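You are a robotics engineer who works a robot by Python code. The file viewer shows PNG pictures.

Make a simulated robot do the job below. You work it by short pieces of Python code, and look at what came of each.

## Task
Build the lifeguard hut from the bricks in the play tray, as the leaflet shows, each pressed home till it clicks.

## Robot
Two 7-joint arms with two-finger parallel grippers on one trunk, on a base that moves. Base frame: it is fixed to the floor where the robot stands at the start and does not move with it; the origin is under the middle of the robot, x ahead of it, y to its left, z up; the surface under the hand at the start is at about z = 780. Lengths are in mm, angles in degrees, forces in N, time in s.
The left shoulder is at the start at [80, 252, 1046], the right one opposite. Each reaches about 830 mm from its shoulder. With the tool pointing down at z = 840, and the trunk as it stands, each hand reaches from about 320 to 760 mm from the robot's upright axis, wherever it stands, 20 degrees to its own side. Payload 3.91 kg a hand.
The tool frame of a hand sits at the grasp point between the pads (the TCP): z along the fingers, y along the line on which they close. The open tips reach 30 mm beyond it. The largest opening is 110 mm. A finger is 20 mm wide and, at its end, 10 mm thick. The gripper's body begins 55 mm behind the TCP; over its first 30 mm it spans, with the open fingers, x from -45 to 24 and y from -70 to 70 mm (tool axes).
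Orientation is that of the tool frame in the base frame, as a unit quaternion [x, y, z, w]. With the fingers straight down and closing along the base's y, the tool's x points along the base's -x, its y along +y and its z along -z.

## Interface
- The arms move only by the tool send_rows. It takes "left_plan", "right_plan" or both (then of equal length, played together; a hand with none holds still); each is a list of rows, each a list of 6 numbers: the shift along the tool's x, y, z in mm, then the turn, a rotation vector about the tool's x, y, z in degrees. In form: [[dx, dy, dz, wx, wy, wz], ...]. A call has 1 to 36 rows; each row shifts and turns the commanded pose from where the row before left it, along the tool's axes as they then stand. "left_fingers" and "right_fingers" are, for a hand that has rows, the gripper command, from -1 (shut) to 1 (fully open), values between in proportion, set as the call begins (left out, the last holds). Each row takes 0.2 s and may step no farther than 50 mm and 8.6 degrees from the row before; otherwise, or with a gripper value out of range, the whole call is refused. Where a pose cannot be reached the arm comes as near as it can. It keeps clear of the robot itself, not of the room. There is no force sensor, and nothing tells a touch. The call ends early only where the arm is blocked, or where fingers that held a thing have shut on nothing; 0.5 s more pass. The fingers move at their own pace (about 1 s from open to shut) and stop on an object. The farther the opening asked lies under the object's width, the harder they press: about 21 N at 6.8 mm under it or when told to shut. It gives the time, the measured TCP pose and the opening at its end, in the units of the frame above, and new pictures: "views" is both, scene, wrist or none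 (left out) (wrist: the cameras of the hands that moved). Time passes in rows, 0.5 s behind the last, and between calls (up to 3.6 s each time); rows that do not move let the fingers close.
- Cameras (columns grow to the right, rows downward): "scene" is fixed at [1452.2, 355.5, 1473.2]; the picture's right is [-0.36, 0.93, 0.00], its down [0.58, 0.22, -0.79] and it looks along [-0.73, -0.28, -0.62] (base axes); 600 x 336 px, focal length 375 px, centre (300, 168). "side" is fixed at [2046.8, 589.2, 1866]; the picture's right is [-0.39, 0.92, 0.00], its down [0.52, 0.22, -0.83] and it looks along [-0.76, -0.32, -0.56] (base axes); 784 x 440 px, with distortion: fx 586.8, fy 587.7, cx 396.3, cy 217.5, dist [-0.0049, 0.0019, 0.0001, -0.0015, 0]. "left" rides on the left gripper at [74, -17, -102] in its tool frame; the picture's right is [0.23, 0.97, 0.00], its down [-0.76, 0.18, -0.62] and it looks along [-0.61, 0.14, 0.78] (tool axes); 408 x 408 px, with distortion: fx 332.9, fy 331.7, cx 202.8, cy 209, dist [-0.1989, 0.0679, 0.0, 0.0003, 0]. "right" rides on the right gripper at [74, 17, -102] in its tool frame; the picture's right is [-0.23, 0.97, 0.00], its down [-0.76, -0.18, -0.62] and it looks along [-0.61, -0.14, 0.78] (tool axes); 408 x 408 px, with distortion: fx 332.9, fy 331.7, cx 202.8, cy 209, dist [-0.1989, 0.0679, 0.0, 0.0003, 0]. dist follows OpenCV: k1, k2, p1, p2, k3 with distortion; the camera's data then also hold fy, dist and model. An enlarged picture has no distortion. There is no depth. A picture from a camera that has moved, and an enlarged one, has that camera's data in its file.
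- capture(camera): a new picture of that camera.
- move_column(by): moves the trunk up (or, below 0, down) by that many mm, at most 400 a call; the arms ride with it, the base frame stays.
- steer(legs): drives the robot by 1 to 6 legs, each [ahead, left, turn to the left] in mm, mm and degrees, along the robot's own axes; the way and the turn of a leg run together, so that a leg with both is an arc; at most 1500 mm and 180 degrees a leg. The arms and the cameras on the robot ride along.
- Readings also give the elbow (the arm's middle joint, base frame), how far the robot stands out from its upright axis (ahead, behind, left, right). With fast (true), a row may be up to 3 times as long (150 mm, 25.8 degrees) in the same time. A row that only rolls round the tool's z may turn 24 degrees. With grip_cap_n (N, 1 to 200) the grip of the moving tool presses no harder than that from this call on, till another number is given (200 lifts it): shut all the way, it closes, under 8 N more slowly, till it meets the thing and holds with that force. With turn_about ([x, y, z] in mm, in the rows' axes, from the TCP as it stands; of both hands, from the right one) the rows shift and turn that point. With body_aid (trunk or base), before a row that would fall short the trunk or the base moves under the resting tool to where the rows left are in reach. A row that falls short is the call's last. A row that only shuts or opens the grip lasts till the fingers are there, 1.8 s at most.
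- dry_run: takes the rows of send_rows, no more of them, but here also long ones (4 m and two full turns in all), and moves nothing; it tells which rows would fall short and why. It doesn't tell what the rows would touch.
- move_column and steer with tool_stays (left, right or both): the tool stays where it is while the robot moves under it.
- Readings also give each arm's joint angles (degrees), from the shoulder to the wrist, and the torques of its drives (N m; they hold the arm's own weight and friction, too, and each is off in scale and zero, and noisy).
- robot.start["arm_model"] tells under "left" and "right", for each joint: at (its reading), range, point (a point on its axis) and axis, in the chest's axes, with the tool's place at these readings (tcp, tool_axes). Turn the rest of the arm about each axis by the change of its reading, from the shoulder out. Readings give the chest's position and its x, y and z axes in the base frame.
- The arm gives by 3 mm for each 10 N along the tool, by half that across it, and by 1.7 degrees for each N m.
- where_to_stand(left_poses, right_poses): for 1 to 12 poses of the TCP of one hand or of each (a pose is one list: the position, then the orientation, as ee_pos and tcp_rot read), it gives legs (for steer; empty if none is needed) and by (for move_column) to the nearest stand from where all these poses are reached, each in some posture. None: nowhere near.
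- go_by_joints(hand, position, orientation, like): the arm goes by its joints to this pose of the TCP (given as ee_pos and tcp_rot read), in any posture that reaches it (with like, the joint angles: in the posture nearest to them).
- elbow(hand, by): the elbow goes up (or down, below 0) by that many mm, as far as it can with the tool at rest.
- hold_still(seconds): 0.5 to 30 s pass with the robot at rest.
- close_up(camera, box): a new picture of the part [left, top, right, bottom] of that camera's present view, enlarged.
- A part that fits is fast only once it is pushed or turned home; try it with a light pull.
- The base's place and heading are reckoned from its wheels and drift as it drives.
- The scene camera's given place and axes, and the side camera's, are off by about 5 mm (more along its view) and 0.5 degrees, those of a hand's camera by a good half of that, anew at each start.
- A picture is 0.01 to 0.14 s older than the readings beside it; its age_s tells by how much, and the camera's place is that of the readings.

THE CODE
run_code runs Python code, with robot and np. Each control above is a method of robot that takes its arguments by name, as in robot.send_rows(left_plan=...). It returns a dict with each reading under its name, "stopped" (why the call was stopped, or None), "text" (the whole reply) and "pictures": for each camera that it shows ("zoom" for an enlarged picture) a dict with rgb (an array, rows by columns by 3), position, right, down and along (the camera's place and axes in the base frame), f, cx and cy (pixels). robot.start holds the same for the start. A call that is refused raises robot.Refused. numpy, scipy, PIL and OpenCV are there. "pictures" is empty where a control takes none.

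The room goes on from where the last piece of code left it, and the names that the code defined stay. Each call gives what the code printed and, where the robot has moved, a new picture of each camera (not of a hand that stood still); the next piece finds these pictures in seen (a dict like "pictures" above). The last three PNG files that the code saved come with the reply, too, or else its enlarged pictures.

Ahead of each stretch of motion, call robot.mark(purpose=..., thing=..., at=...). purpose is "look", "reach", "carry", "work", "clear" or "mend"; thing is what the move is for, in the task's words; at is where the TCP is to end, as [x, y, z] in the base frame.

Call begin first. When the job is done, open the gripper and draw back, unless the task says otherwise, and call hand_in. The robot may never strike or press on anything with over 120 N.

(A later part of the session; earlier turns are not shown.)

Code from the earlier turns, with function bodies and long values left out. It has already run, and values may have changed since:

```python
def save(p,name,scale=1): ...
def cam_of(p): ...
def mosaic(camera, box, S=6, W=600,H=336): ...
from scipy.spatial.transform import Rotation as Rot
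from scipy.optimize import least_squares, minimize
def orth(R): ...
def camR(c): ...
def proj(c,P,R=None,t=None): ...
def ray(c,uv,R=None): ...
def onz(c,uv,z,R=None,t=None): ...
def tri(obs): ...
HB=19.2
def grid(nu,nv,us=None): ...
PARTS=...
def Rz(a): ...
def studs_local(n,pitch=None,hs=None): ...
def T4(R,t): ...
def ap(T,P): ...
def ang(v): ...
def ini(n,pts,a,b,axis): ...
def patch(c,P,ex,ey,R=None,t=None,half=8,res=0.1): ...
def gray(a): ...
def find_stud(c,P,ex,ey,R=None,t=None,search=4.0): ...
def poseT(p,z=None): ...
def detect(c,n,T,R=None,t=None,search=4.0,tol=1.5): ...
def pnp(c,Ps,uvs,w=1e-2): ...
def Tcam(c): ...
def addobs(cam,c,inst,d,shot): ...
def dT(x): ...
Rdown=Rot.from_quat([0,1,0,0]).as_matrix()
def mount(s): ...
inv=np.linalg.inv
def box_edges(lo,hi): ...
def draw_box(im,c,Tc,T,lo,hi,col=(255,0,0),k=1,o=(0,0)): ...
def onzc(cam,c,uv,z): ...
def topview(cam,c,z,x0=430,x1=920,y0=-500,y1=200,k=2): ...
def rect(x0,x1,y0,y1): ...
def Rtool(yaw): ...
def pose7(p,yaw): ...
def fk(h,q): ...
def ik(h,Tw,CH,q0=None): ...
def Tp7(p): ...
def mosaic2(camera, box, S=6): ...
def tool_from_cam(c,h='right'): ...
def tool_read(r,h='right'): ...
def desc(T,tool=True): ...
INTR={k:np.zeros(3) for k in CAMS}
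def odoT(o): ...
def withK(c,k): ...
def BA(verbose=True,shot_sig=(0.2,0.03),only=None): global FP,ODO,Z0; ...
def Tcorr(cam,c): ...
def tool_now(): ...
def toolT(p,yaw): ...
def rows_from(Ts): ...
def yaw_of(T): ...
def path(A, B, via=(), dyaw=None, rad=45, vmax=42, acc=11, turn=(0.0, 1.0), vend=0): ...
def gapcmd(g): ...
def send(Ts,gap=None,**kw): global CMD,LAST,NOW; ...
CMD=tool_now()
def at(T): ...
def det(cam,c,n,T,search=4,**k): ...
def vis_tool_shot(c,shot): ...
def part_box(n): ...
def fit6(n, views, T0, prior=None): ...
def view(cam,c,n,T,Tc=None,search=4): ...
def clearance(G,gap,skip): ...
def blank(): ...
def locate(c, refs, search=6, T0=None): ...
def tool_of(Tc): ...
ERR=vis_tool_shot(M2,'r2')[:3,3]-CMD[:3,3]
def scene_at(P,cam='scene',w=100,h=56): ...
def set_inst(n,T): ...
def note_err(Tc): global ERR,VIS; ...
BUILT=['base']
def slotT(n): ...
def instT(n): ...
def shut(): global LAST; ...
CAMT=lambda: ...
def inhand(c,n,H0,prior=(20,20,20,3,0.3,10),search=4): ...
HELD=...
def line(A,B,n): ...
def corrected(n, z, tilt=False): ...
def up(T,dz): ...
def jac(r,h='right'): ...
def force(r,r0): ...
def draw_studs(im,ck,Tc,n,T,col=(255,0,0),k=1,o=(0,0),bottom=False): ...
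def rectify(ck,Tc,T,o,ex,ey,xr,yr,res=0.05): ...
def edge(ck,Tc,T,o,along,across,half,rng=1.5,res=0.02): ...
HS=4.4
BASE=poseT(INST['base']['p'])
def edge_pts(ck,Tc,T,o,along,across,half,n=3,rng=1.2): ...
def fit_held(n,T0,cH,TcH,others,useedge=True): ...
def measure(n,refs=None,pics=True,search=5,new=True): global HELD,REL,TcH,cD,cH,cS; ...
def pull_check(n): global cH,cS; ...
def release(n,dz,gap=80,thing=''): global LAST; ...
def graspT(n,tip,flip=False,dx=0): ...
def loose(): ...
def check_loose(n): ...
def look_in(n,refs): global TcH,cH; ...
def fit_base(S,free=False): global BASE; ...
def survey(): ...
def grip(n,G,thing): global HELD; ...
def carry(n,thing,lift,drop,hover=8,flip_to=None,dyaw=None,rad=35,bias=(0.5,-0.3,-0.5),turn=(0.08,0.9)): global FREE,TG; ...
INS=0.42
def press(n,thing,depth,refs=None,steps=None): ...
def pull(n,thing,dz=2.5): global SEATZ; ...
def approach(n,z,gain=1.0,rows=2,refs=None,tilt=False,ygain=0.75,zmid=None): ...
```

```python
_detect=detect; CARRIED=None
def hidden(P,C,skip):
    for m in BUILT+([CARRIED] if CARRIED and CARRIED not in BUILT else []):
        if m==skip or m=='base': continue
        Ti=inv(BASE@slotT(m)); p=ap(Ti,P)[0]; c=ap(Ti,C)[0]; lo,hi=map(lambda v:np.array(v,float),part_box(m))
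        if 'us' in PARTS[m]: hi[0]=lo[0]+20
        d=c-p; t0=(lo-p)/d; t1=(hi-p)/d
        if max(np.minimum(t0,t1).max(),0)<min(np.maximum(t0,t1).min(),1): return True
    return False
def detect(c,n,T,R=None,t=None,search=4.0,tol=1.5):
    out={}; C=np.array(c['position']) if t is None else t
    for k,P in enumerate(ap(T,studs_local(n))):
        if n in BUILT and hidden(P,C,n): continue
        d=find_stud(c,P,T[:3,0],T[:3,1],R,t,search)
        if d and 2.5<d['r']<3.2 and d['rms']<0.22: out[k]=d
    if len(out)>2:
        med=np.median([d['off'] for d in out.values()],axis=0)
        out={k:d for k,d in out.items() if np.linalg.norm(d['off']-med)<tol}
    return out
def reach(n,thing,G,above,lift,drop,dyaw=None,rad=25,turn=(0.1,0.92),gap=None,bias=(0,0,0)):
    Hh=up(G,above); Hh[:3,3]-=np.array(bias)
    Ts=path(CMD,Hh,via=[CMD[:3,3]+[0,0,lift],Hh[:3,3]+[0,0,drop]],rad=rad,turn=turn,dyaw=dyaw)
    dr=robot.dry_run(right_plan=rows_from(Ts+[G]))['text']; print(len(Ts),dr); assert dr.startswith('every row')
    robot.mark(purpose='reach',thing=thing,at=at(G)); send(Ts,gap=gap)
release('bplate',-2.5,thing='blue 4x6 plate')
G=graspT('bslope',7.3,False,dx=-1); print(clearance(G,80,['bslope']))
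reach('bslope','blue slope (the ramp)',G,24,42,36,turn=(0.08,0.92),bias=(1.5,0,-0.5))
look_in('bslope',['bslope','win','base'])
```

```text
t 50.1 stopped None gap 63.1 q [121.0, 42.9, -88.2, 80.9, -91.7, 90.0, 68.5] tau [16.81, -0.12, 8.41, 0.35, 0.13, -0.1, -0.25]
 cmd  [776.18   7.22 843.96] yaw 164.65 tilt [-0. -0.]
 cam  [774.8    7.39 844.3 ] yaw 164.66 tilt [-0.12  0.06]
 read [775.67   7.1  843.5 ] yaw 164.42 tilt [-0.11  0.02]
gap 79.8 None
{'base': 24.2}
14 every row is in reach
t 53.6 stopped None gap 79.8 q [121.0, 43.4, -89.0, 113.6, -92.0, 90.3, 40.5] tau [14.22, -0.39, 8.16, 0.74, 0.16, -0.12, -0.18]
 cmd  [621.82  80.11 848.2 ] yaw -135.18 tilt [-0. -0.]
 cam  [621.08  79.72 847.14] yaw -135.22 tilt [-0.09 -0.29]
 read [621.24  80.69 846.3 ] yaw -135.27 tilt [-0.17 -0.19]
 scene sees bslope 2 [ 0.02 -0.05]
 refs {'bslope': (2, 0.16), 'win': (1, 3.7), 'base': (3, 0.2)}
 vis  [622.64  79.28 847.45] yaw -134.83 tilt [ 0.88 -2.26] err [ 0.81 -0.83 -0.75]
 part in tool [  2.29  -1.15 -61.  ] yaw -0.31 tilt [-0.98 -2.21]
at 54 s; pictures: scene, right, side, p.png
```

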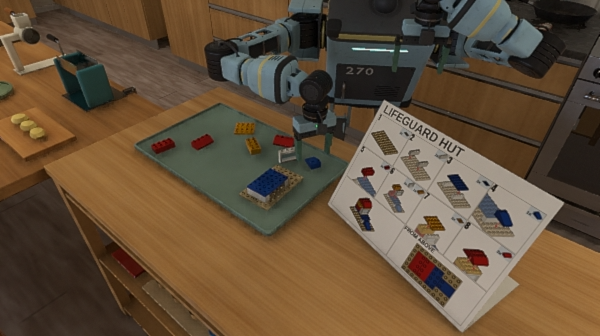

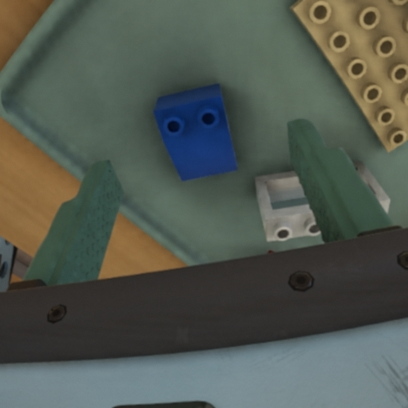

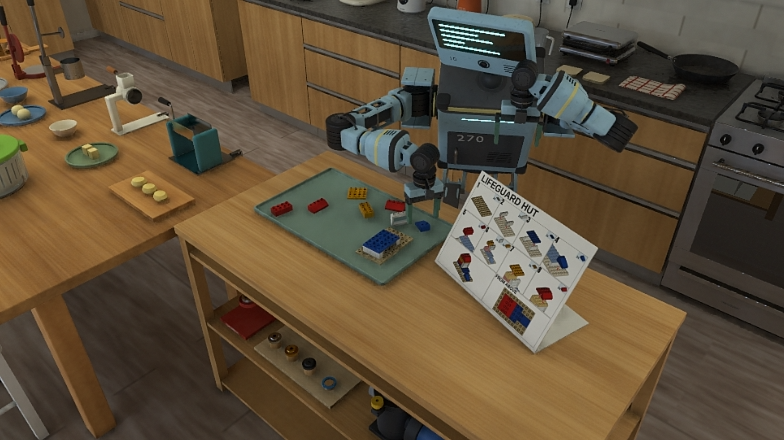

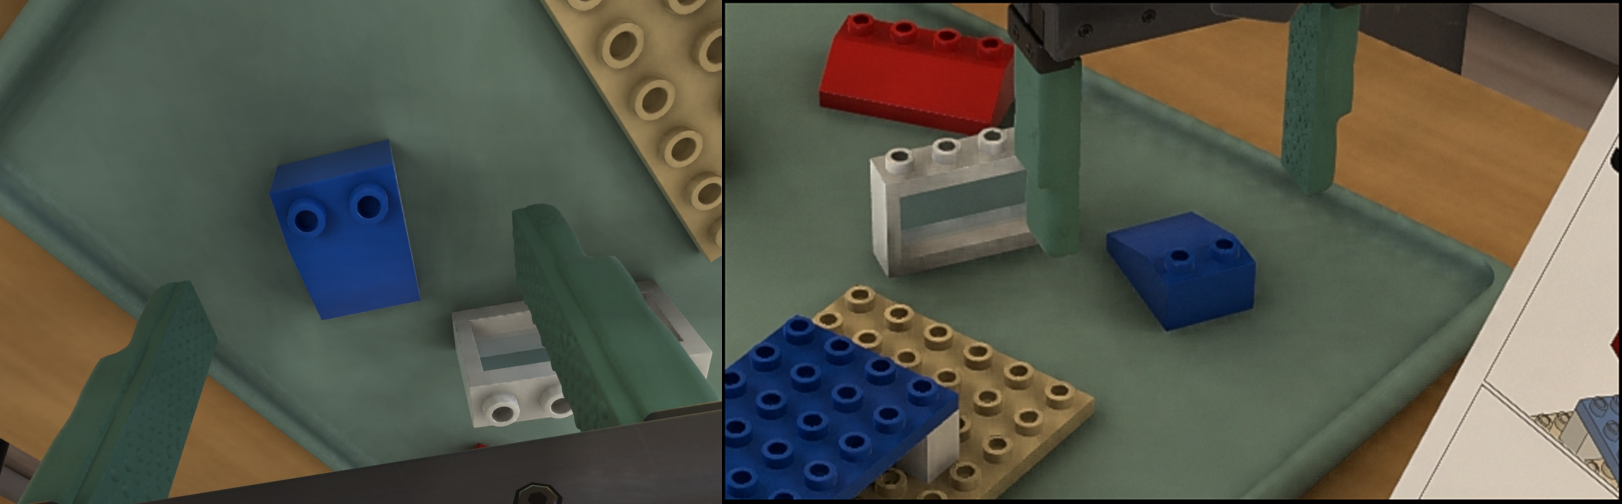

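```python
def rob(r,k=3.0): return np.sign(r)*k*np.sqrt(np.log1p((r/k)**2))
def locate(c,refs,search=6,T0=None):
    Tc=Tcorr('right',c) if T0 is None else T0; ck=withK(c,INTR['right'])
    for it in range(2):
        D={n:detect(ck,n,instT(n),Tc[:3,:3],Tc[:3,3],search=search if it==0 else 1.5) for n in refs}; D={n:d for n,d in D.items() if d}
        Ps=np.concatenate([ap(instT(n),studs_local(n)[list(d)]) for n,d in D.items()]); uvs=np.concatenate([[v['uv'] for v in d.values()] for d in D.values()])
        Tr=Tcorr('right',c)
        def f(x,k):
            T=Tr@dT(x); return np.r_[rob((proj(ck,Ps,T[:3,:3],T[:3,3])-uvs).ravel()/0.3,k),x/[2,2,2,.1,.1,.1]]
        s=least_squares(f,np.zeros(6),args=(100,)); s=least_squares(f,s.x,args=(3,)); Tc=Tr@dT(s.x)
    print(' refs',{n:(len(d),round(float(np.sqrt(np.mean((proj(ck,ap(instT(n),studs_local(n)[list(d)]),Tc[:3,:3],Tc[:3,3])-[v['uv'] for v in d.values()])**2))),2)) for n,d in D.items()})
    return Tc
def square(H):
    # the pads fix the held part's y, yaw and roll
    D=T4(Rdown,[0,0,0]); A=D@H; y=ang(A[:3,0]); tl=Rot.from_matrix(A[:3,:3]@Rz(y).T).as_rotvec(degrees=True)
    return inv(D)@T4(Rot.from_rotvec([0.05,tl[1],0],degrees=True).as_matrix()@Rz(round(y/90)*90+0.12),[A[0,3],-0.15,A[2,3]])
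def inhand(c,n,H0,search=4):
    H0=square(H0); k=len(PARTS[n]['g']); prior=(5,0.1,0.3,0.05,0.1,0.05) if k<=4 else (5,5,5,1,1,1)
    v=view('right',c,n,H0,CAMT(),search); H,e=fit6(n,[v],H0,prior)
    print(' in hand',len(v[2]),'studs',desc(T4(Rdown,[0,0,0])@H,False),'rms',round(e,2)); return H
def fit_held(n,T0,cH,TcH,others,useedge=True):
    p=PARTS[n]; L=studs_local(n); kH=withK(cH,INTR['right']); T0=VIS@square(inv(VIS)@T0)
    vh=view('right',cH,n,T0,TcH,search=2); vo=[view(cam,cc,n,T0,search=2.5) for cam,cc in others]; vo=[v for v in vo if v[2]]
    sx=np.sign(ap(inv(T0),TcH[:3,3])[0,0]); eo=np.array([sx*(8*p['nu']-INS-0.08),0,0])
    E=edge_pts(kH,TcH,T0,eo,(0,1,0),(1,0,0),8*p['nv']-6) if n in USE_EDGE else []
    def f(x):
        T=T0@dT(x); Ls=L.copy(); m=L[list(vh[2])].mean(0); Ls=m+(Ls-m)*(1+(x[6]-0.35)/100)
        r=[(proj(kH,ap(T,Ls[list(vh[2])]),TcH[:3,:3],TcH[:3,3])-[v['uv'] for v in vh[2].values()]).ravel()/0.35]
        for ck,Tc,d in vo: r.append((proj(ck,ap(T,L[list(d)]),Tc[:3,:3],Tc[:3,3])-[v['uv'] for v in d.values()]).ravel()/0.15)
        if E:
            a,b=proj(kH,ap(T,[eo-[0,20,0],eo+[0,20,0]]),TcH[:3,:3],TcH[:3,3]); t=(b-a)/np.linalg.norm(b-a)
            r.append(np.array([t[0]*(e-a)[1]-t[1]*(e-a)[0] for e in E])/0.7)
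        return np.r_[rob(np.concatenate(r)),x/[5,0.3,2,0.15,0.7,0.1,0.25]]
    s=least_squares(f,np.zeros(7))
    return T0@dT(s.x),'hand %d, others %s, edge %d, scale %.2f, chi %.2f'%(len(vh[2]),[len(v[2]) for v in vo],len(E),s.x[6]-0.35,np.sqrt(np.mean(s.fun[:-7]**2)))
USE_EDGE=set()
def grip(n,G,thing,gap=None):
    global HELD,CARRIED
    robot.mark(purpose='reach',thing=thing,at=at(G))
    B=G.copy(); B[:3,3]-=ERR*0.8
    H0=inv(G)@instT(n)
    send(path(CMD,B),gap=gap); r=shut(); CARRIED=n
    c=mosaic2('right',[60,40,340,280],S=4); HELD=inhand(c,n,H0); return r['right_finger_gap']
S=survey(); TcH=locate(cH,['bslope','win','base']); note_err(TcH)
g=grip('bslope',G,'blue slope (the ramp)',gap=48)
if 27<g<34:
    carry('bslope','blue slope (the ramp)',52,36,rad=22,hover=8,bias=(-0.5,-0.5,-0.7),turn=(0.1,0.8)); measure('bslope',refs=['base','bplate'])
```

```text
base 25 [761.46  10.83 786.4 ] yaw -15.22 tilt [0. 0.] rms 0.1
  built bplate 24 [0.05 0.03]
 refs {'bslope': (2, 0.14), 'win': (1, 0.35), 'base': (3, 0.17)}
 vis  [623.65  79.88 847.51] yaw -135.18 tilt [-0.07 -0.35] err [ 1.82 -0.23 -0.69]
t 54.7 stopped None gap 48.0 q [118.5, 43.2, -90.2, 113.1, -94.7, 88.4, 40.4] tau [14.54, -0.24, 7.94, 1.26, 0.08, -0.09, -0.15]
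 cmd  [621.87  80.3  824.25] yaw -135.18 tilt [0. 0.]
 cam  [620.98  79.52 822.45] yaw -135.21 tilt [-0.14 -0.23]
 read [621.45  81.29 821.9 ] yaw -135.27 tilt [-0.17 -0.19]
t 55.3 gap 30.8 None
 in hand 2 studs [ 2.01e+00 -3.00e-02 -3.72e+01] yaw 0.08 tilt [0.05 0.  ] rms 0.13
target [709.35  24.94 830.  ] yaw 164.70 tilt [ 0.05 -0.01]
14 every row is in reach
t 58.4 stopped None gap 31.0 q [121.3, 47.1, -89.3, 97.8, -91.8, 89.3, 81.3] tau [10.52, 0.32, 4.65, -0.99, -0.29, -0.16, -0.23]
 cmd  [709.85  25.44 838.7 ] yaw 164.70 tilt [0. 0.]
 cam  [709.7   27.04 843.93] yaw 164.48 tilt [ 0.04 -0.43]
 read [709.26  25.54 843.5 ] yaw 164.42 tilt [-0.06 -0.45]
 base 18 [763.65  10.4  786.4 ] yaw -15.13 tilt [-0. -0.] rms 0.14
 refs {'base': (6, 0.42), 'bplate': (10, 0.15)}
 vis  [712.24  24.73 844.07] yaw 164.49 tilt [ 0.14 -0.56] err [ 2.39 -0.71  5.37]
numpy/_core/fromnumeric.py:3860: RuntimeWarning: Mean of empty slice.
  return _methods._mean(a, axis=axis, dtype=dtype,
numpy/_core/_methods.py:144: RuntimeWarning: invalid value encountered in scalar divide
  ret = ret.dtype.type(ret / rcount)
 in hand 0 studs [  2.01  -0.15 -37.2 ] yaw 0.12 tilt [0.05 0.  ] rms nan
code51:28: RuntimeWarning: Mean of empty slice.
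  T=T0@dT(x); Ls=L.copy(); m=L[list(vh[2])].mean(0); Ls=m+(Ls-m)*(1+(x[6]-0.35)/100)
numpy/_core/_methods.py:136: RuntimeWarning: invalid value encountered in divide
  ret = um.true_divide(
Traceback (most recent call last):
  File "code51", line 48, in <module>
    carry('bslope','blue slope (the ramp)',52,36,rad=22,hover=8,bias=(-0.5,-0.5,-0.7),turn=(0.1,0.8)); measure('bslope',refs=['base','bplate'])
                                                                                                       ~~~~~~~^^^^^^^^^^^^^^^^^^^^^^^^^^^^^^^^^
  File "code31", line 35, in measure
    T,msg=fit_held(n,VIS@HELD,cH,TcH,[('scene',cS),('side',cD)]); HELD=inv(VIS)@T
          ~~~~~~~~^^^^^^^^^^^^^^^^^^^^^^^^^^^^^^^^^^^^^^^^^^^^^^
  File "code51", line 35, in fit_held
    s=least_squares(f,np.zeros(7))
  File "code51", line 29, in f
    r=[(proj(kH,ap(T,Ls[list(vh[2])]),TcH[:3,:3],TcH[:3,3])-[v['uv'] for v in vh[2].values()]).ravel()/0.35]
        ~~~~~~~~~~~~~~~~~~~~~~~~~~~~~~~~~~~~~~~~~~~~~~~~~~~^~~~~~~~~~~~~~~~~~~~~~~~~~~~~~~~~~
ValueError: operands could not be broadcast together with shapes (0,2) (0,)
at 58 s; pictures: scene, right, side, 1086_zoom.png, 1087_zoom.png, 1088_zoom.png
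```

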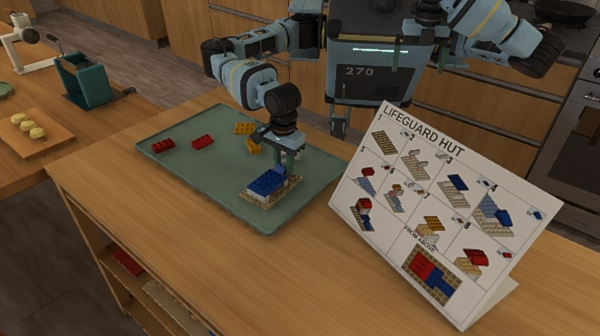

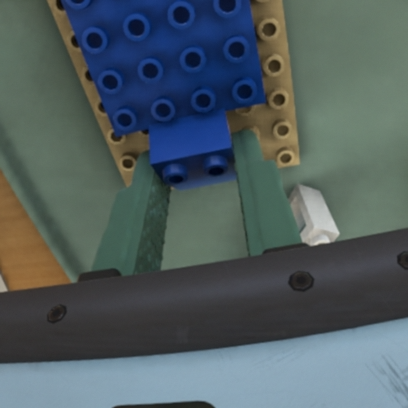

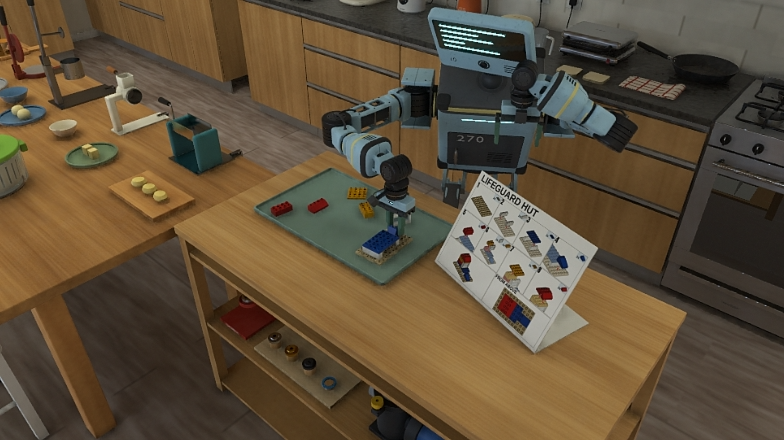

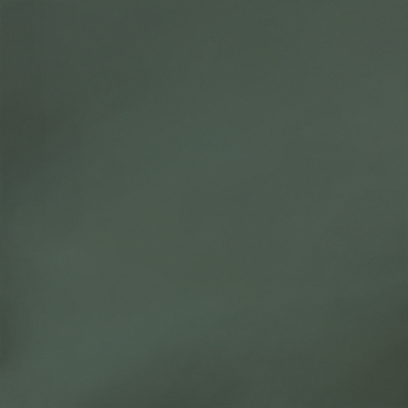

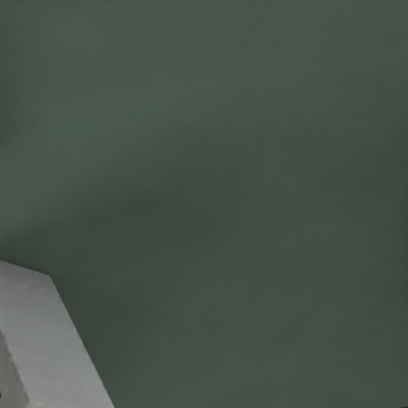

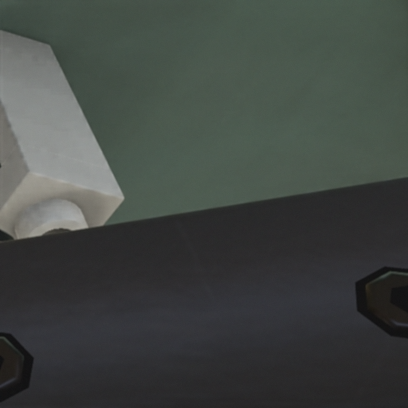

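```python
save(np.clip(cH['rgb'][200:1000,350:1250]*1.7,0,255),'p.png',1.2)
a=np.clip(cS['rgb']*1.7,0,255); save(a,'p2.png',2.2); save(np.clip(cD['rgb']*1.7,0,255),'p3.png',1.8)
```

```text
at 58 s; pictures: p.png, p2.png, p3.png
```

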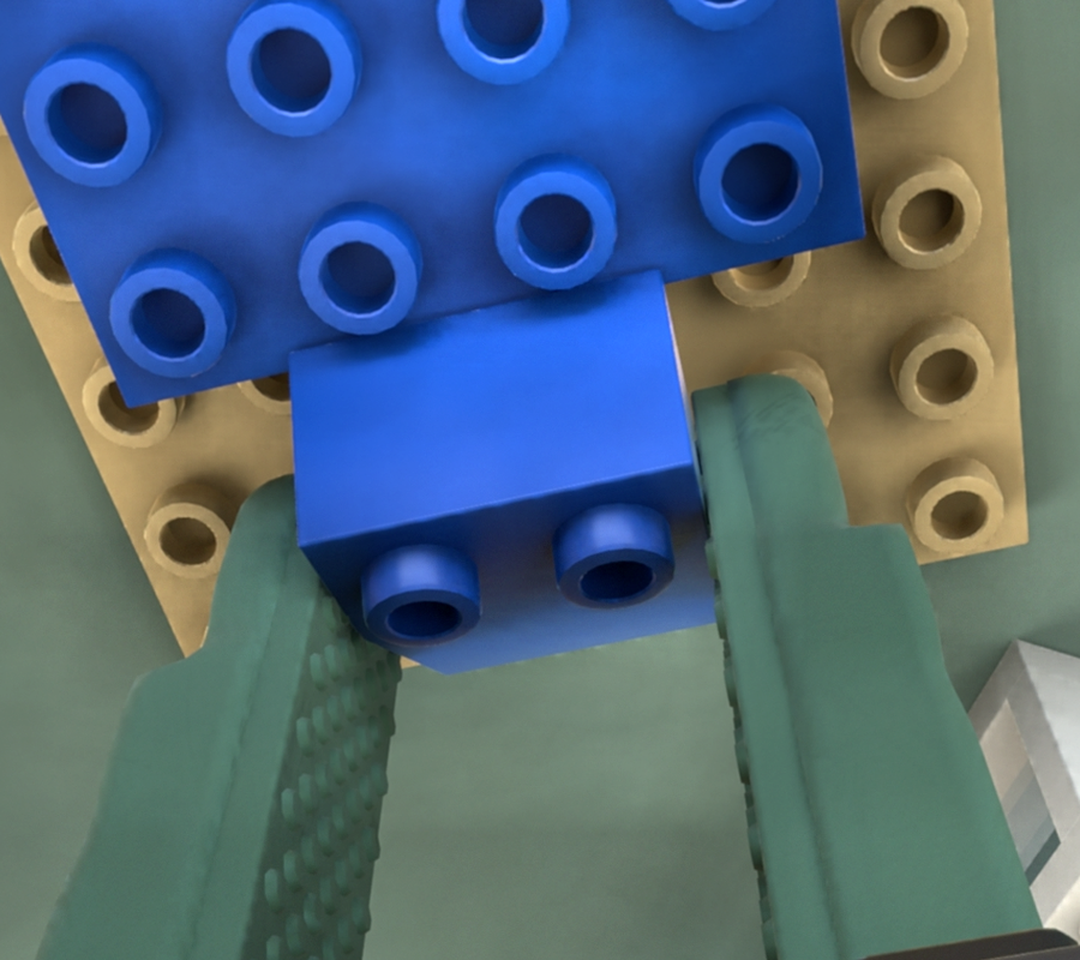

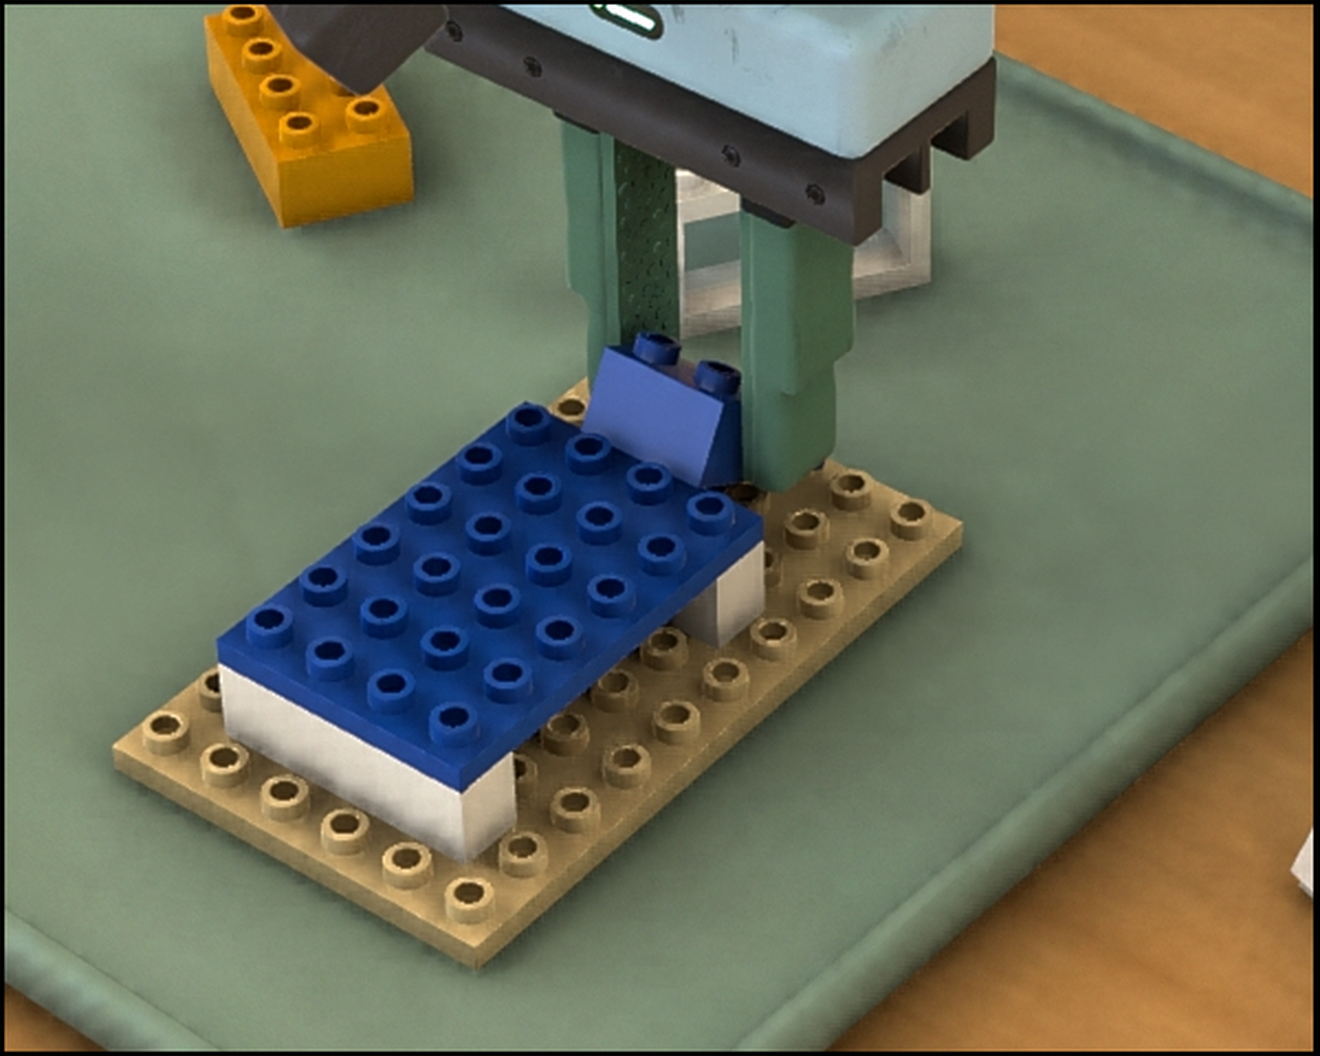

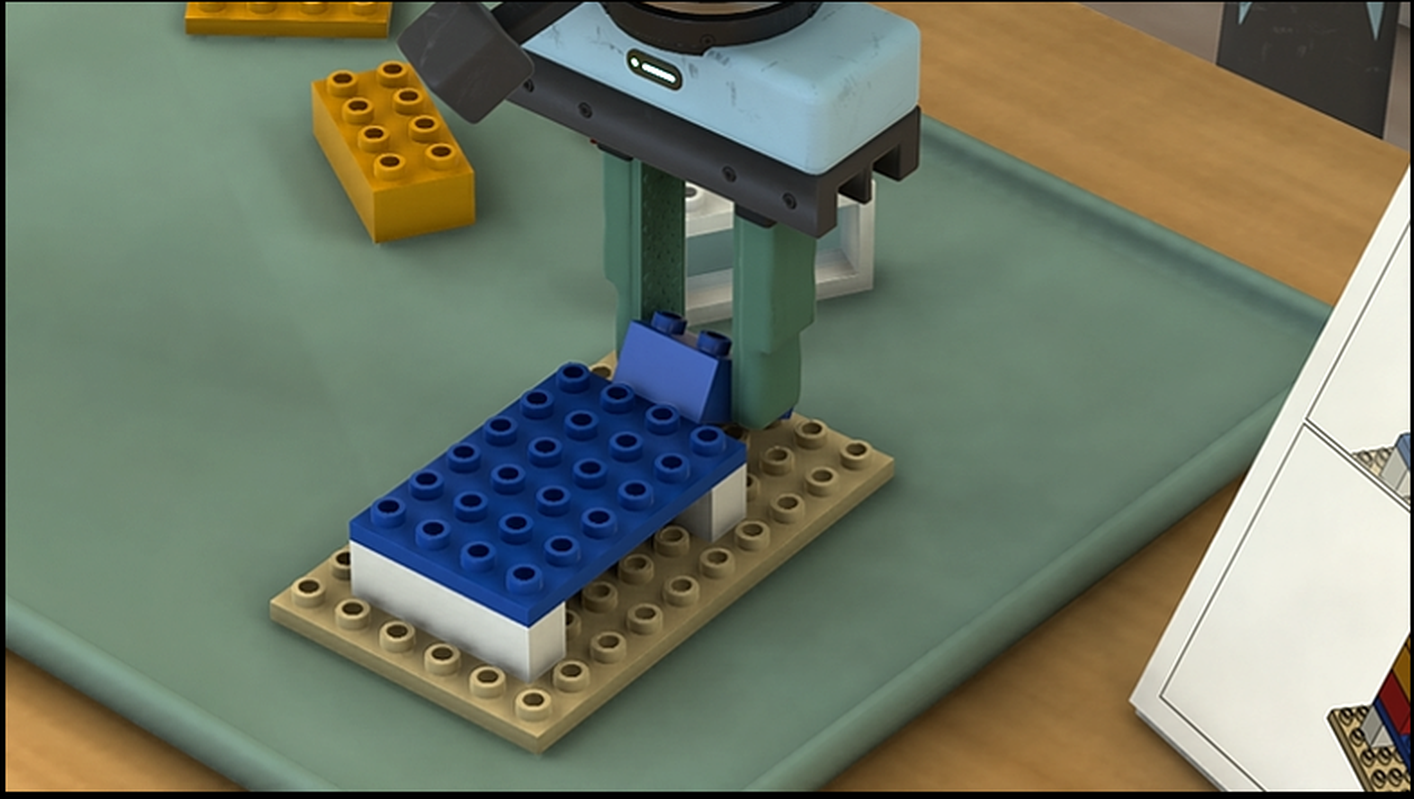

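```python
kH=withK(cH,INTR['right'])
uv=np.array([(291,352),(660,269),(300,547),(691,463),(424,619),(617,580)])/1.2+[350,200]
Lp=np.array([(-23.8,-15.8,0),(-23.8,15.8,0),(-23.8,-15.8,HB),(-23.8,15.8,HB),(-16,-8,HB+HS),(-16,8,HB+HS)])
H0=square(HELD); C=CAMT()
def Hx(x): return H0@T4(Rot.from_euler('y',x[2],degrees=True).as_matrix(),[x[0],0,x[1]])
s=least_squares(lambda x:(proj(kH,ap(Hx(x),Lp),C[:3,:3],C[:3,3])-uv).ravel(),[0,0,20]); print(s.x,s.fun.round(1))
HT=Hx(s.x); print('finger tip corners in the part frame',ap(inv(HT),[(10,16,30),(-10,16,30)]).round(1))
print('part corners in base frame',ap(inv(BASE)@VIS@HT,[(-24,0,0),(24,0,0)]).round(1))
print('in tool',ap(HT,[(-24,0,0),(24,0,0)]).round(1))
for y in(72,-72):
    P=ap(BASE,[-60,y,37])[0]; print(P.round(0),clearance(toolT(P,164.7),48,['bslope']))
```

```text
[-3.57568227  0.44644519 27.24689047] [-0.2  0.3 -0.4 -1.  -0.1 -1.7  1.9 -0.8  1.5  1.2  0.5  1.5]
finger tip corners in the part frame [[-10.6  16.2   2.1]
 [  7.2  16.1  11.3]]
part corners in base frame [[-30.2   0.6  32.1]
 [-72.7   0.9   9.8]]
in tool [[ 22.9  -0.2  25.8]
 [-19.8  -0.1  47.7]]
[725.  96. 823.] {'base': 0.0, 'wB': 19.1, 'bplate': 19.1}
[687. -43. 823.] {'base': 0.0, 'wB': 18.9, 'bplate': 18.9}
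at 58 s; pictures: none, as the robot has not moved
```

```python
bx=BASE[:3,0]; by=BASE[:3,1]
E0=np.array([2.2,-0.7,-0.7])
P=ap(BASE,[-52,-82,34.8])[0]-E0; B=toolT(P,164.7)
robot.mark(purpose='mend',thing='blue slope: level it in the fingers on the tray floor',at=at(B))
v1=CMD[:3,3]+[0,0,16]-5*bx; v2=P.copy(); v2[2]=v1[2]
Ts=path(CMD,up(B,16),via=[v1,v2],rad=8,vend=3)+line(up(B,16),B,5)[1:]
print(len(Ts)); r=send(Ts,grip_cap_n=7)
cH=mosaic2('right',[0,0,408,285],S=4); cS=scene_at(P-[0,0,20],h=70)
save(np.clip(cH['rgb'][100:1000,250:1350]*1.7,0,255),'p.png'); save(np.clip(cS['rgb']*1.7,0,255),'p2.png',2)
```

```text
13
t 61.1 stopped None gap 31.5 q [119.3, 60.2, -90.6, 105.7, -93.1, 86.7, 76.3] tau [10.48, 0.31, 6.66, 1.09, 0.49, 0.1, -0.24]
 cmd  [689.85 -54.49 821.9 ] yaw 164.70 tilt [0. 0.]
 cam  [690.16 -52.74 823.64] yaw 164.57 tilt [-0.05 -0.11]
 read [690.25 -53.66 822.9 ] yaw 164.42 tilt [-0.02 -0.11]
at 61 s; pictures: scene, right, side, p.png, p2.png
```

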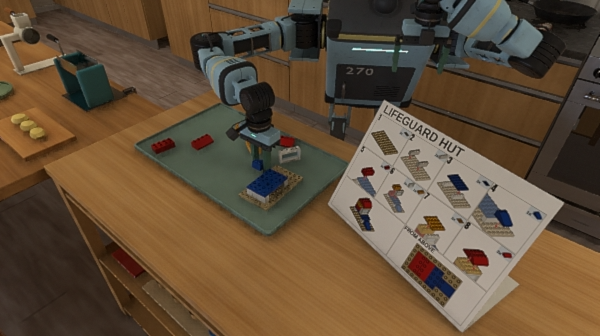

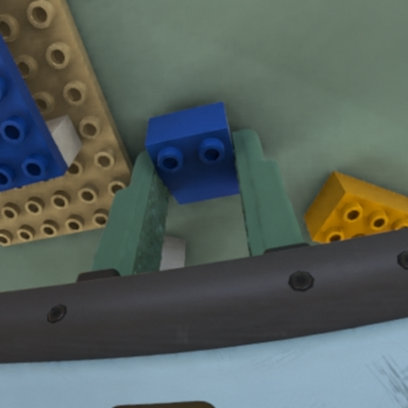

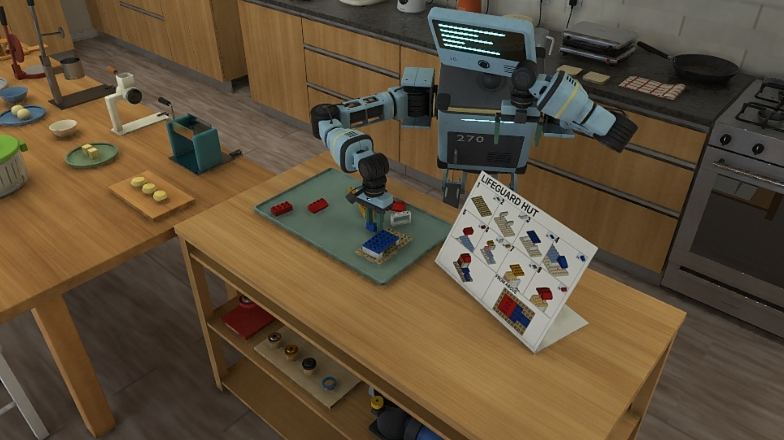

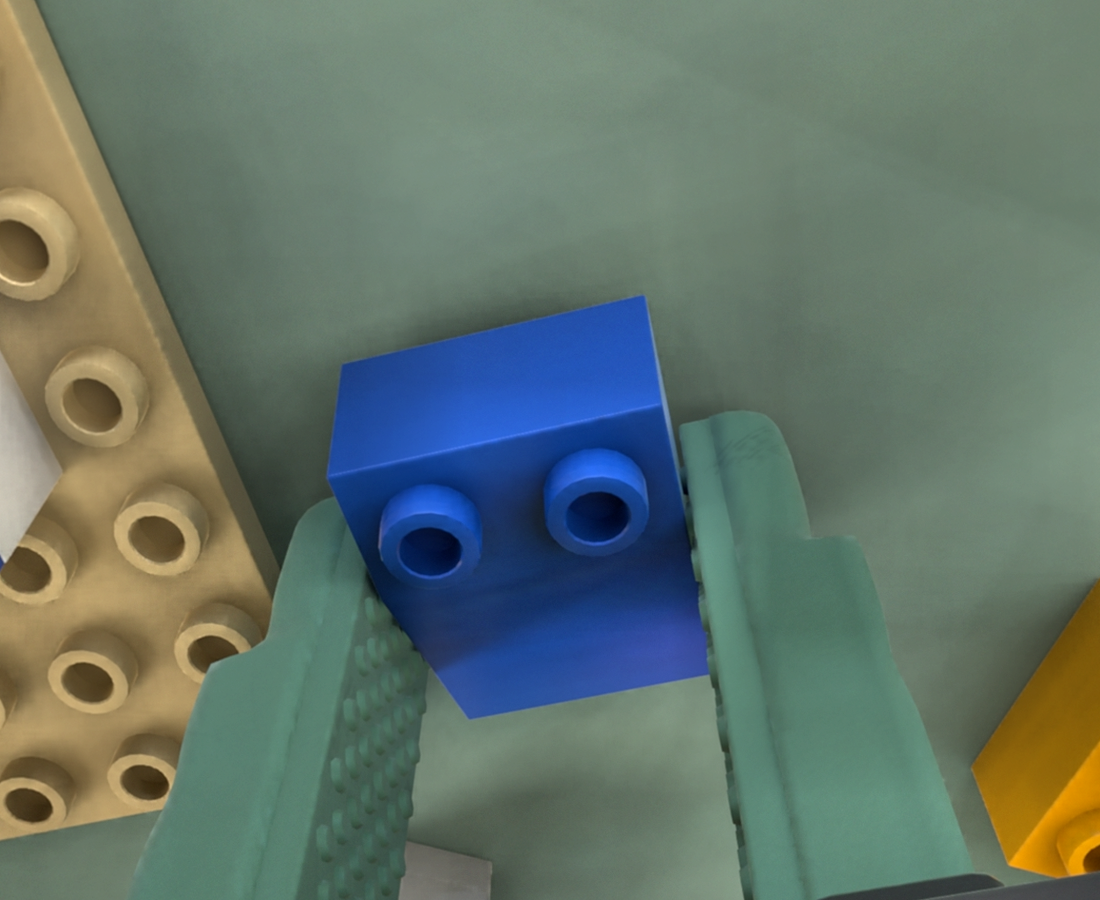

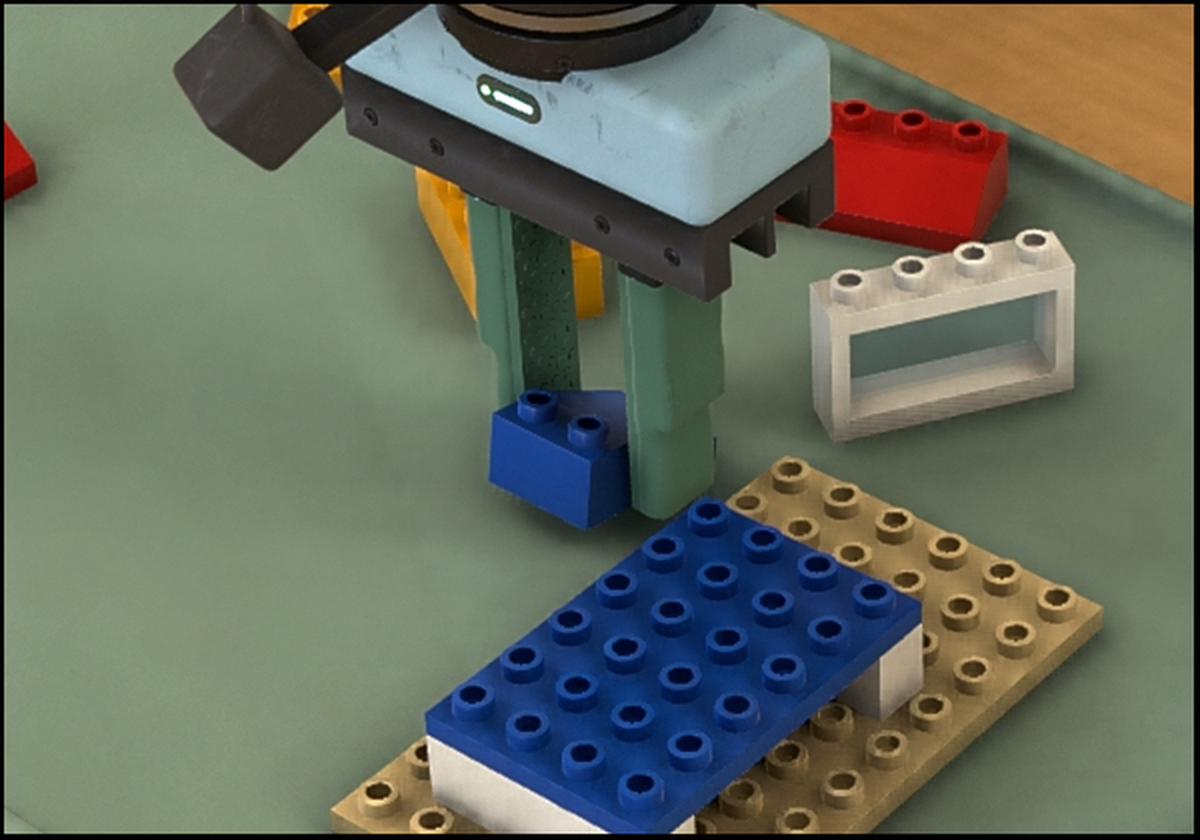

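```python
robot.mark(purpose='mend',thing='blue slope: let it lie flat and grip it again',at=at(up(CMD,2.7)))
r=send([CMD,CMD,up(CMD,1.0),up(CMD,2.7)],gap=39,grip_cap_n=200)
cH=mosaic2('right',[0,0,408,285],S=4); cS=scene_at(P-[0,0,20],h=80); fit_base(cS); CARRIED=None
TcH=locate(cH,['base','bplate','yel']); note_err(TcH)
T0=poseT([VIS[0,3],VIS[1,3],yaw_of(VIS)])@T4(np.eye(3),[2,0,0])
vs=[view('right',cH,'bslope',T0,TcH,search=6),view('scene',cS,'bslope',T0,search=6)]; print([len(v[2]) for v in vs])
T,e=fit6('bslope',vs,T0,[20,20,5,0.01,0.01,10]); print(desc(T,False),e); print('in tool',desc(T4(Rdown,[0,0,0])@inv(VIS)@T,False))
im=np.clip(cH['rgb']*1.7,0,255).astype(np.uint8); draw_box(im,withK(cH,INTR['right']),TcH,T,*part_box('bslope'),(0,255,255)); save(im[200:900,400:1200],'p.png')
```

```text
t 62.2 stopped None gap 39.4 q [119.3, 60.4, -90.6, 106.0, -93.1, 86.7, 76.4] tau [13.22, 0.85, 8.1, 1.11, 0.19, -0.02, -0.23]
 cmd  [689.85 -54.49 824.6 ] yaw 164.70 tilt [0. 0.]
 cam  [689.63 -54.16 823.92] yaw 164.45 tilt [-0.03 -0.06]
 read [689.44 -55.36 822.9 ] yaw 164.42 tilt [-0.02 -0.11]
 base 19 [763.62  10.38 786.4 ] yaw -15.11 tilt [ 0. -0.] rms 0.12
 refs {'base': (10, 0.58), 'bplate': (1, 1.49), 'yel': (3, 0.22)}
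 vis  [691.7  -55.26 823.9 ] yaw 164.51 tilt [-0.1  -0.23] err [ 1.85 -0.77 -0.7 ]
[2, 2]
[690.27 -53.93 786.38] yaw 164.47 tilt [ 0. -0.] 0.10914918507287215
in tool [  1.89  -0.92 -37.51] yaw -0.04 tilt [-0.04 -0.25]
at 62 s; pictures: scene, right, side, p.png
```

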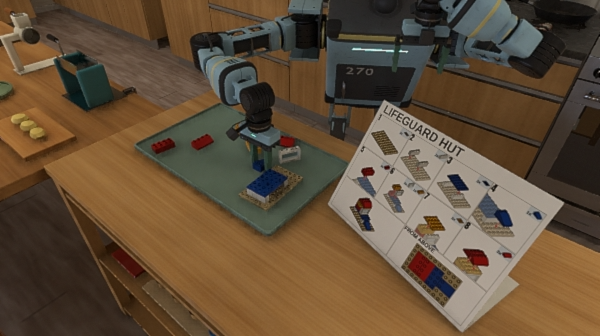

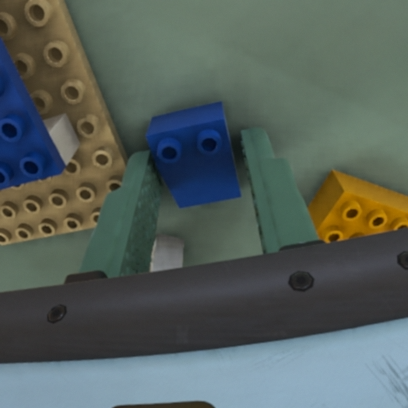

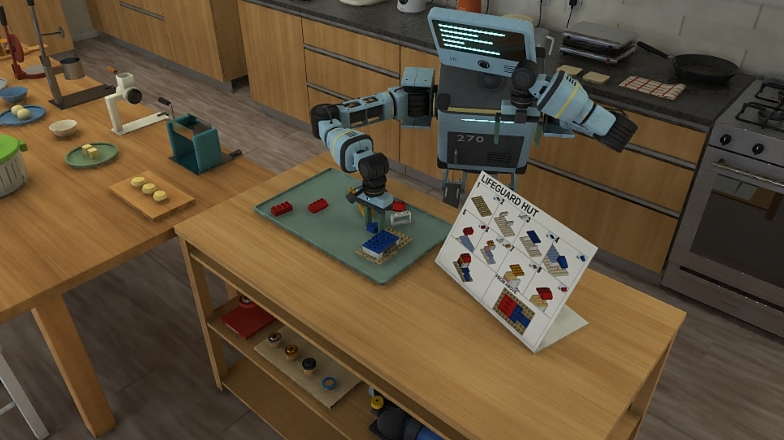

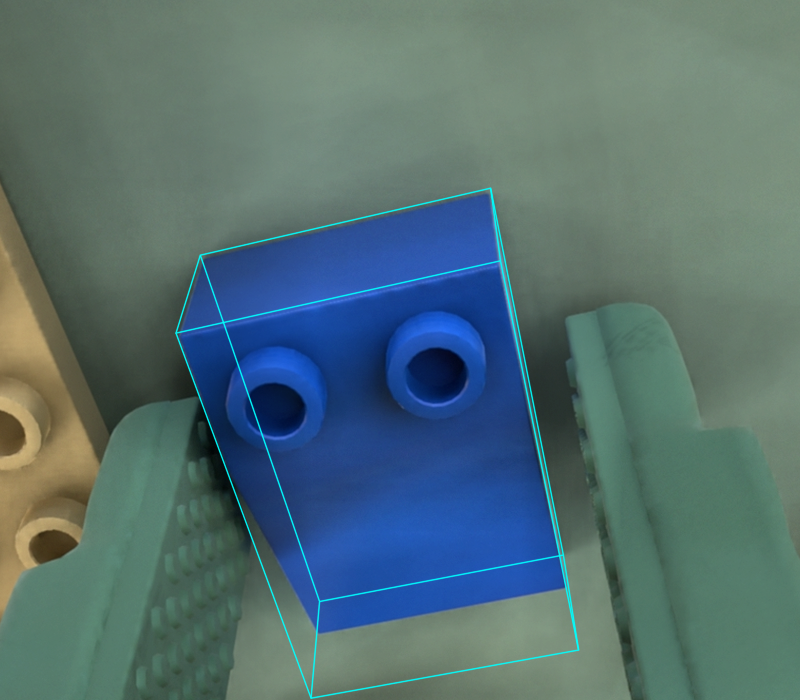

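```python
H0=inv(VIS)@T
r=shut(); CARRIED='bslope'; c=mosaic2('right',[60,40,340,280],S=4); HELD=inhand(c,'bslope',H0)
TG=BASE@slotT('bslope')@inv(HELD); bx=BASE[:3,0]
Hh=toolT(TG[:3,3]+[0,0,7.5]-E0-4*bx,yaw_of(TG)+0.15)
back=(Hh[:3,3]-CMD[:3,3])@bx; print(back)
v1=CMD[:3,3]+[0,0,24]+back*bx; v2=Hh[:3,3]+[0,0,8]
robot.mark(purpose='carry',thing='blue slope (the ramp)',at=at(TG))
FREE=send(path(CMD,Hh,via=[v1,v2],rad=12))
measure('bslope',refs=['base','bplate'])
```

```text
t 62.8 gap 30.7 None
 in hand 2 studs [  1.72  -0.11 -37.14] yaw 0.09 tilt [ 0.05 -0.24] rms 0.13
-6.434610799160285
t 64.8 stopped None gap 30.7 q [120.0, 47.3, -88.4, 99.0, -92.4, 89.5, 81.8] tau [15.17, 0.21, 8.81, 0.94, 0.18, 0.03, -0.23]
 cmd  [704.97  26.18 838.15] yaw 164.94 tilt [0. 0.]
 cam  [704.03  25.6  839.79] yaw 164.98 tilt [ 0.   -0.01]
 read [704.67  26.46 838.7 ] yaw 164.89 tilt [-0.03 -0.23]
 base 18 [763.63  10.38 786.4 ] yaw -15.12 tilt [-0.  0.] rms 0.14
 refs {'base': (5, 0.37), 'bplate': (8, 0.16)}
 vis  [706.93  25.54 839.1 ] yaw 164.88 tilt [ 0.06 -0.21] err [ 1.96 -0.64  0.95]
 in hand 2 studs [  1.73  -0.1  -37.15] yaw 0.10 tilt [ 0.05 -0.24] rms 0.09
 PART vs SEAT [4.21 0.02 9.25] yaw 0.10 tilt [-0.04 -0.04] hand 2, others [2, 2], edge 0, scale -0.24, chi 0.71
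 held [  1.64  -0.07 -37.05] yaw 0.10 tilt [ 0.07 -0.23]
at 65 s; pictures: scene, right, side, p.png
```

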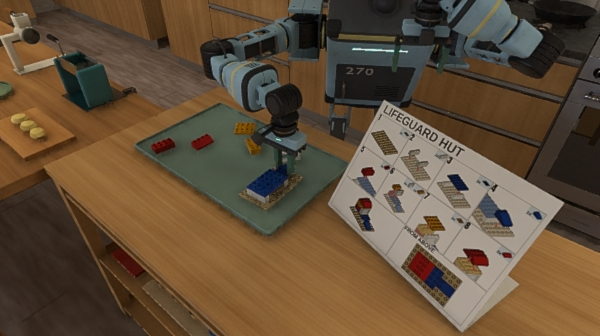

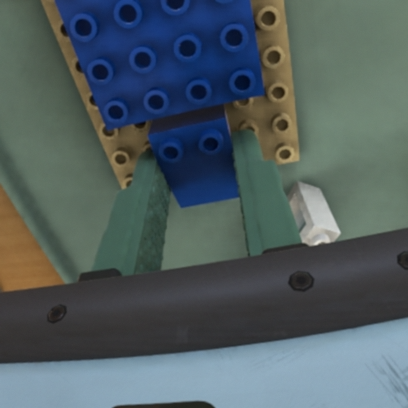

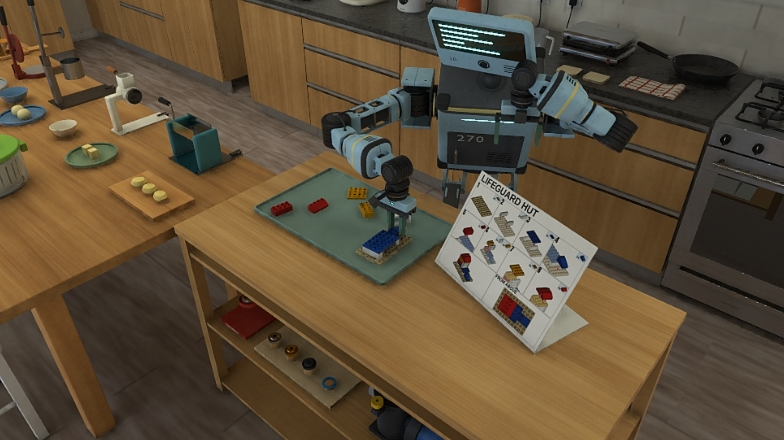

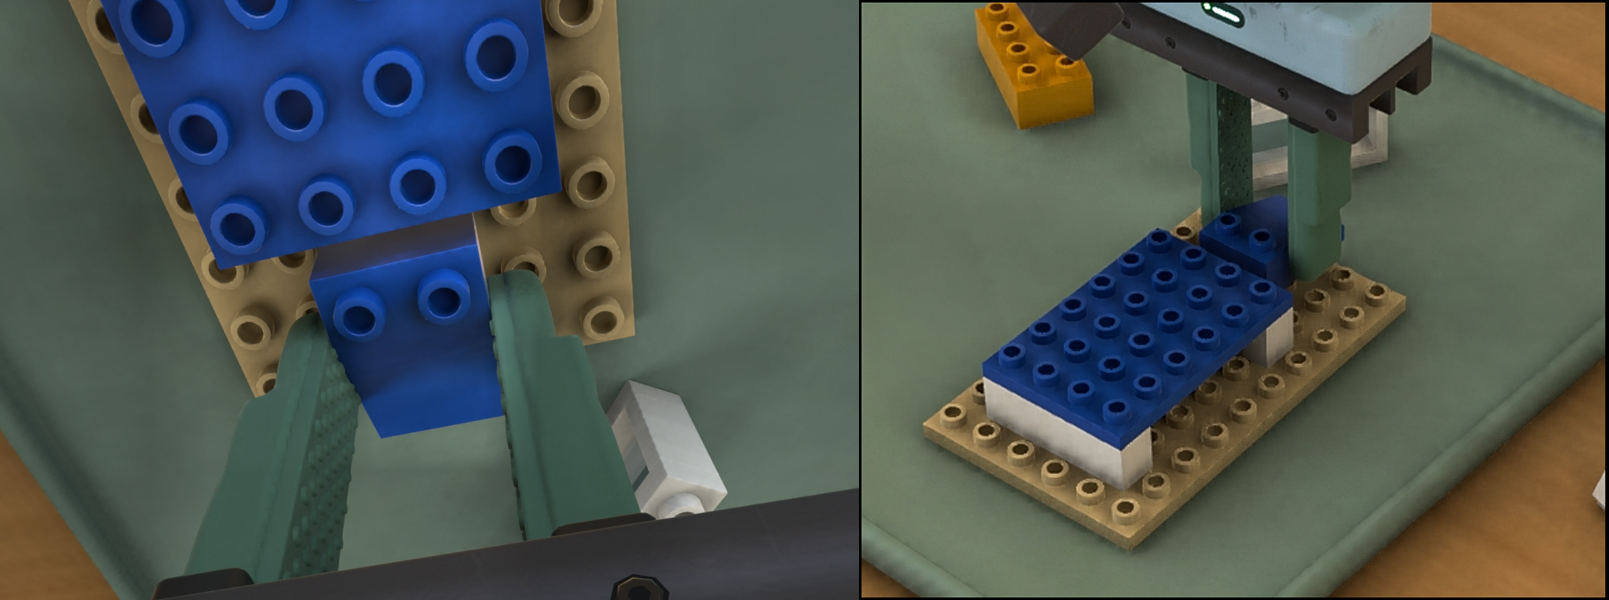

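```python
approach('bslope',5.9,1.03,rows=3,refs=['base','bplate'])
```

```text
t 65.7 stopped None gap 30.7 q [119.5, 47.3, -88.6, 98.1, -92.7, 89.1, 80.9] tau [15.46, 0.74, 8.89, 0.77, 0.21, -0.09, -0.21]
 cmd  [709.16  25.07 834.8 ] yaw 164.87 tilt [0. 0.]
 cam  [708.12  24.53 834.57] yaw 165.00 tilt [-0.07 -0.07]
 read [709.16  25.14 834.8 ] yaw 164.89 tilt [-0.03 -0.23]
force [ 0.3 -0.8  0.6]
 base 17 [763.63  10.38 786.4 ] yaw -15.12 tilt [-0.  0.] rms 0.14
 refs {'base': (6, 0.45), 'bplate': (10, 0.17)}
 vis  [710.71  23.42 834.82] yaw 165.00 tilt [ 0.04 -0.2 ] err [ 1.55 -1.65  0.02]
 in hand 2 studs [  1.73  -0.1  -37.15] yaw 0.10 tilt [ 0.05 -0.24] rms 0.08
 PART vs SEAT [0.19 1.03 4.8 ] yaw 0.23 tilt [-0.03 -0.06] hand 2, others [2, 2], edge 0, scale -0.18, chi 1.73
 held [  1.82  -0.13 -37.22] yaw 0.11 tilt [ 0.06 -0.24]
at 66 s; pictures: scene, right, side, p.png
```

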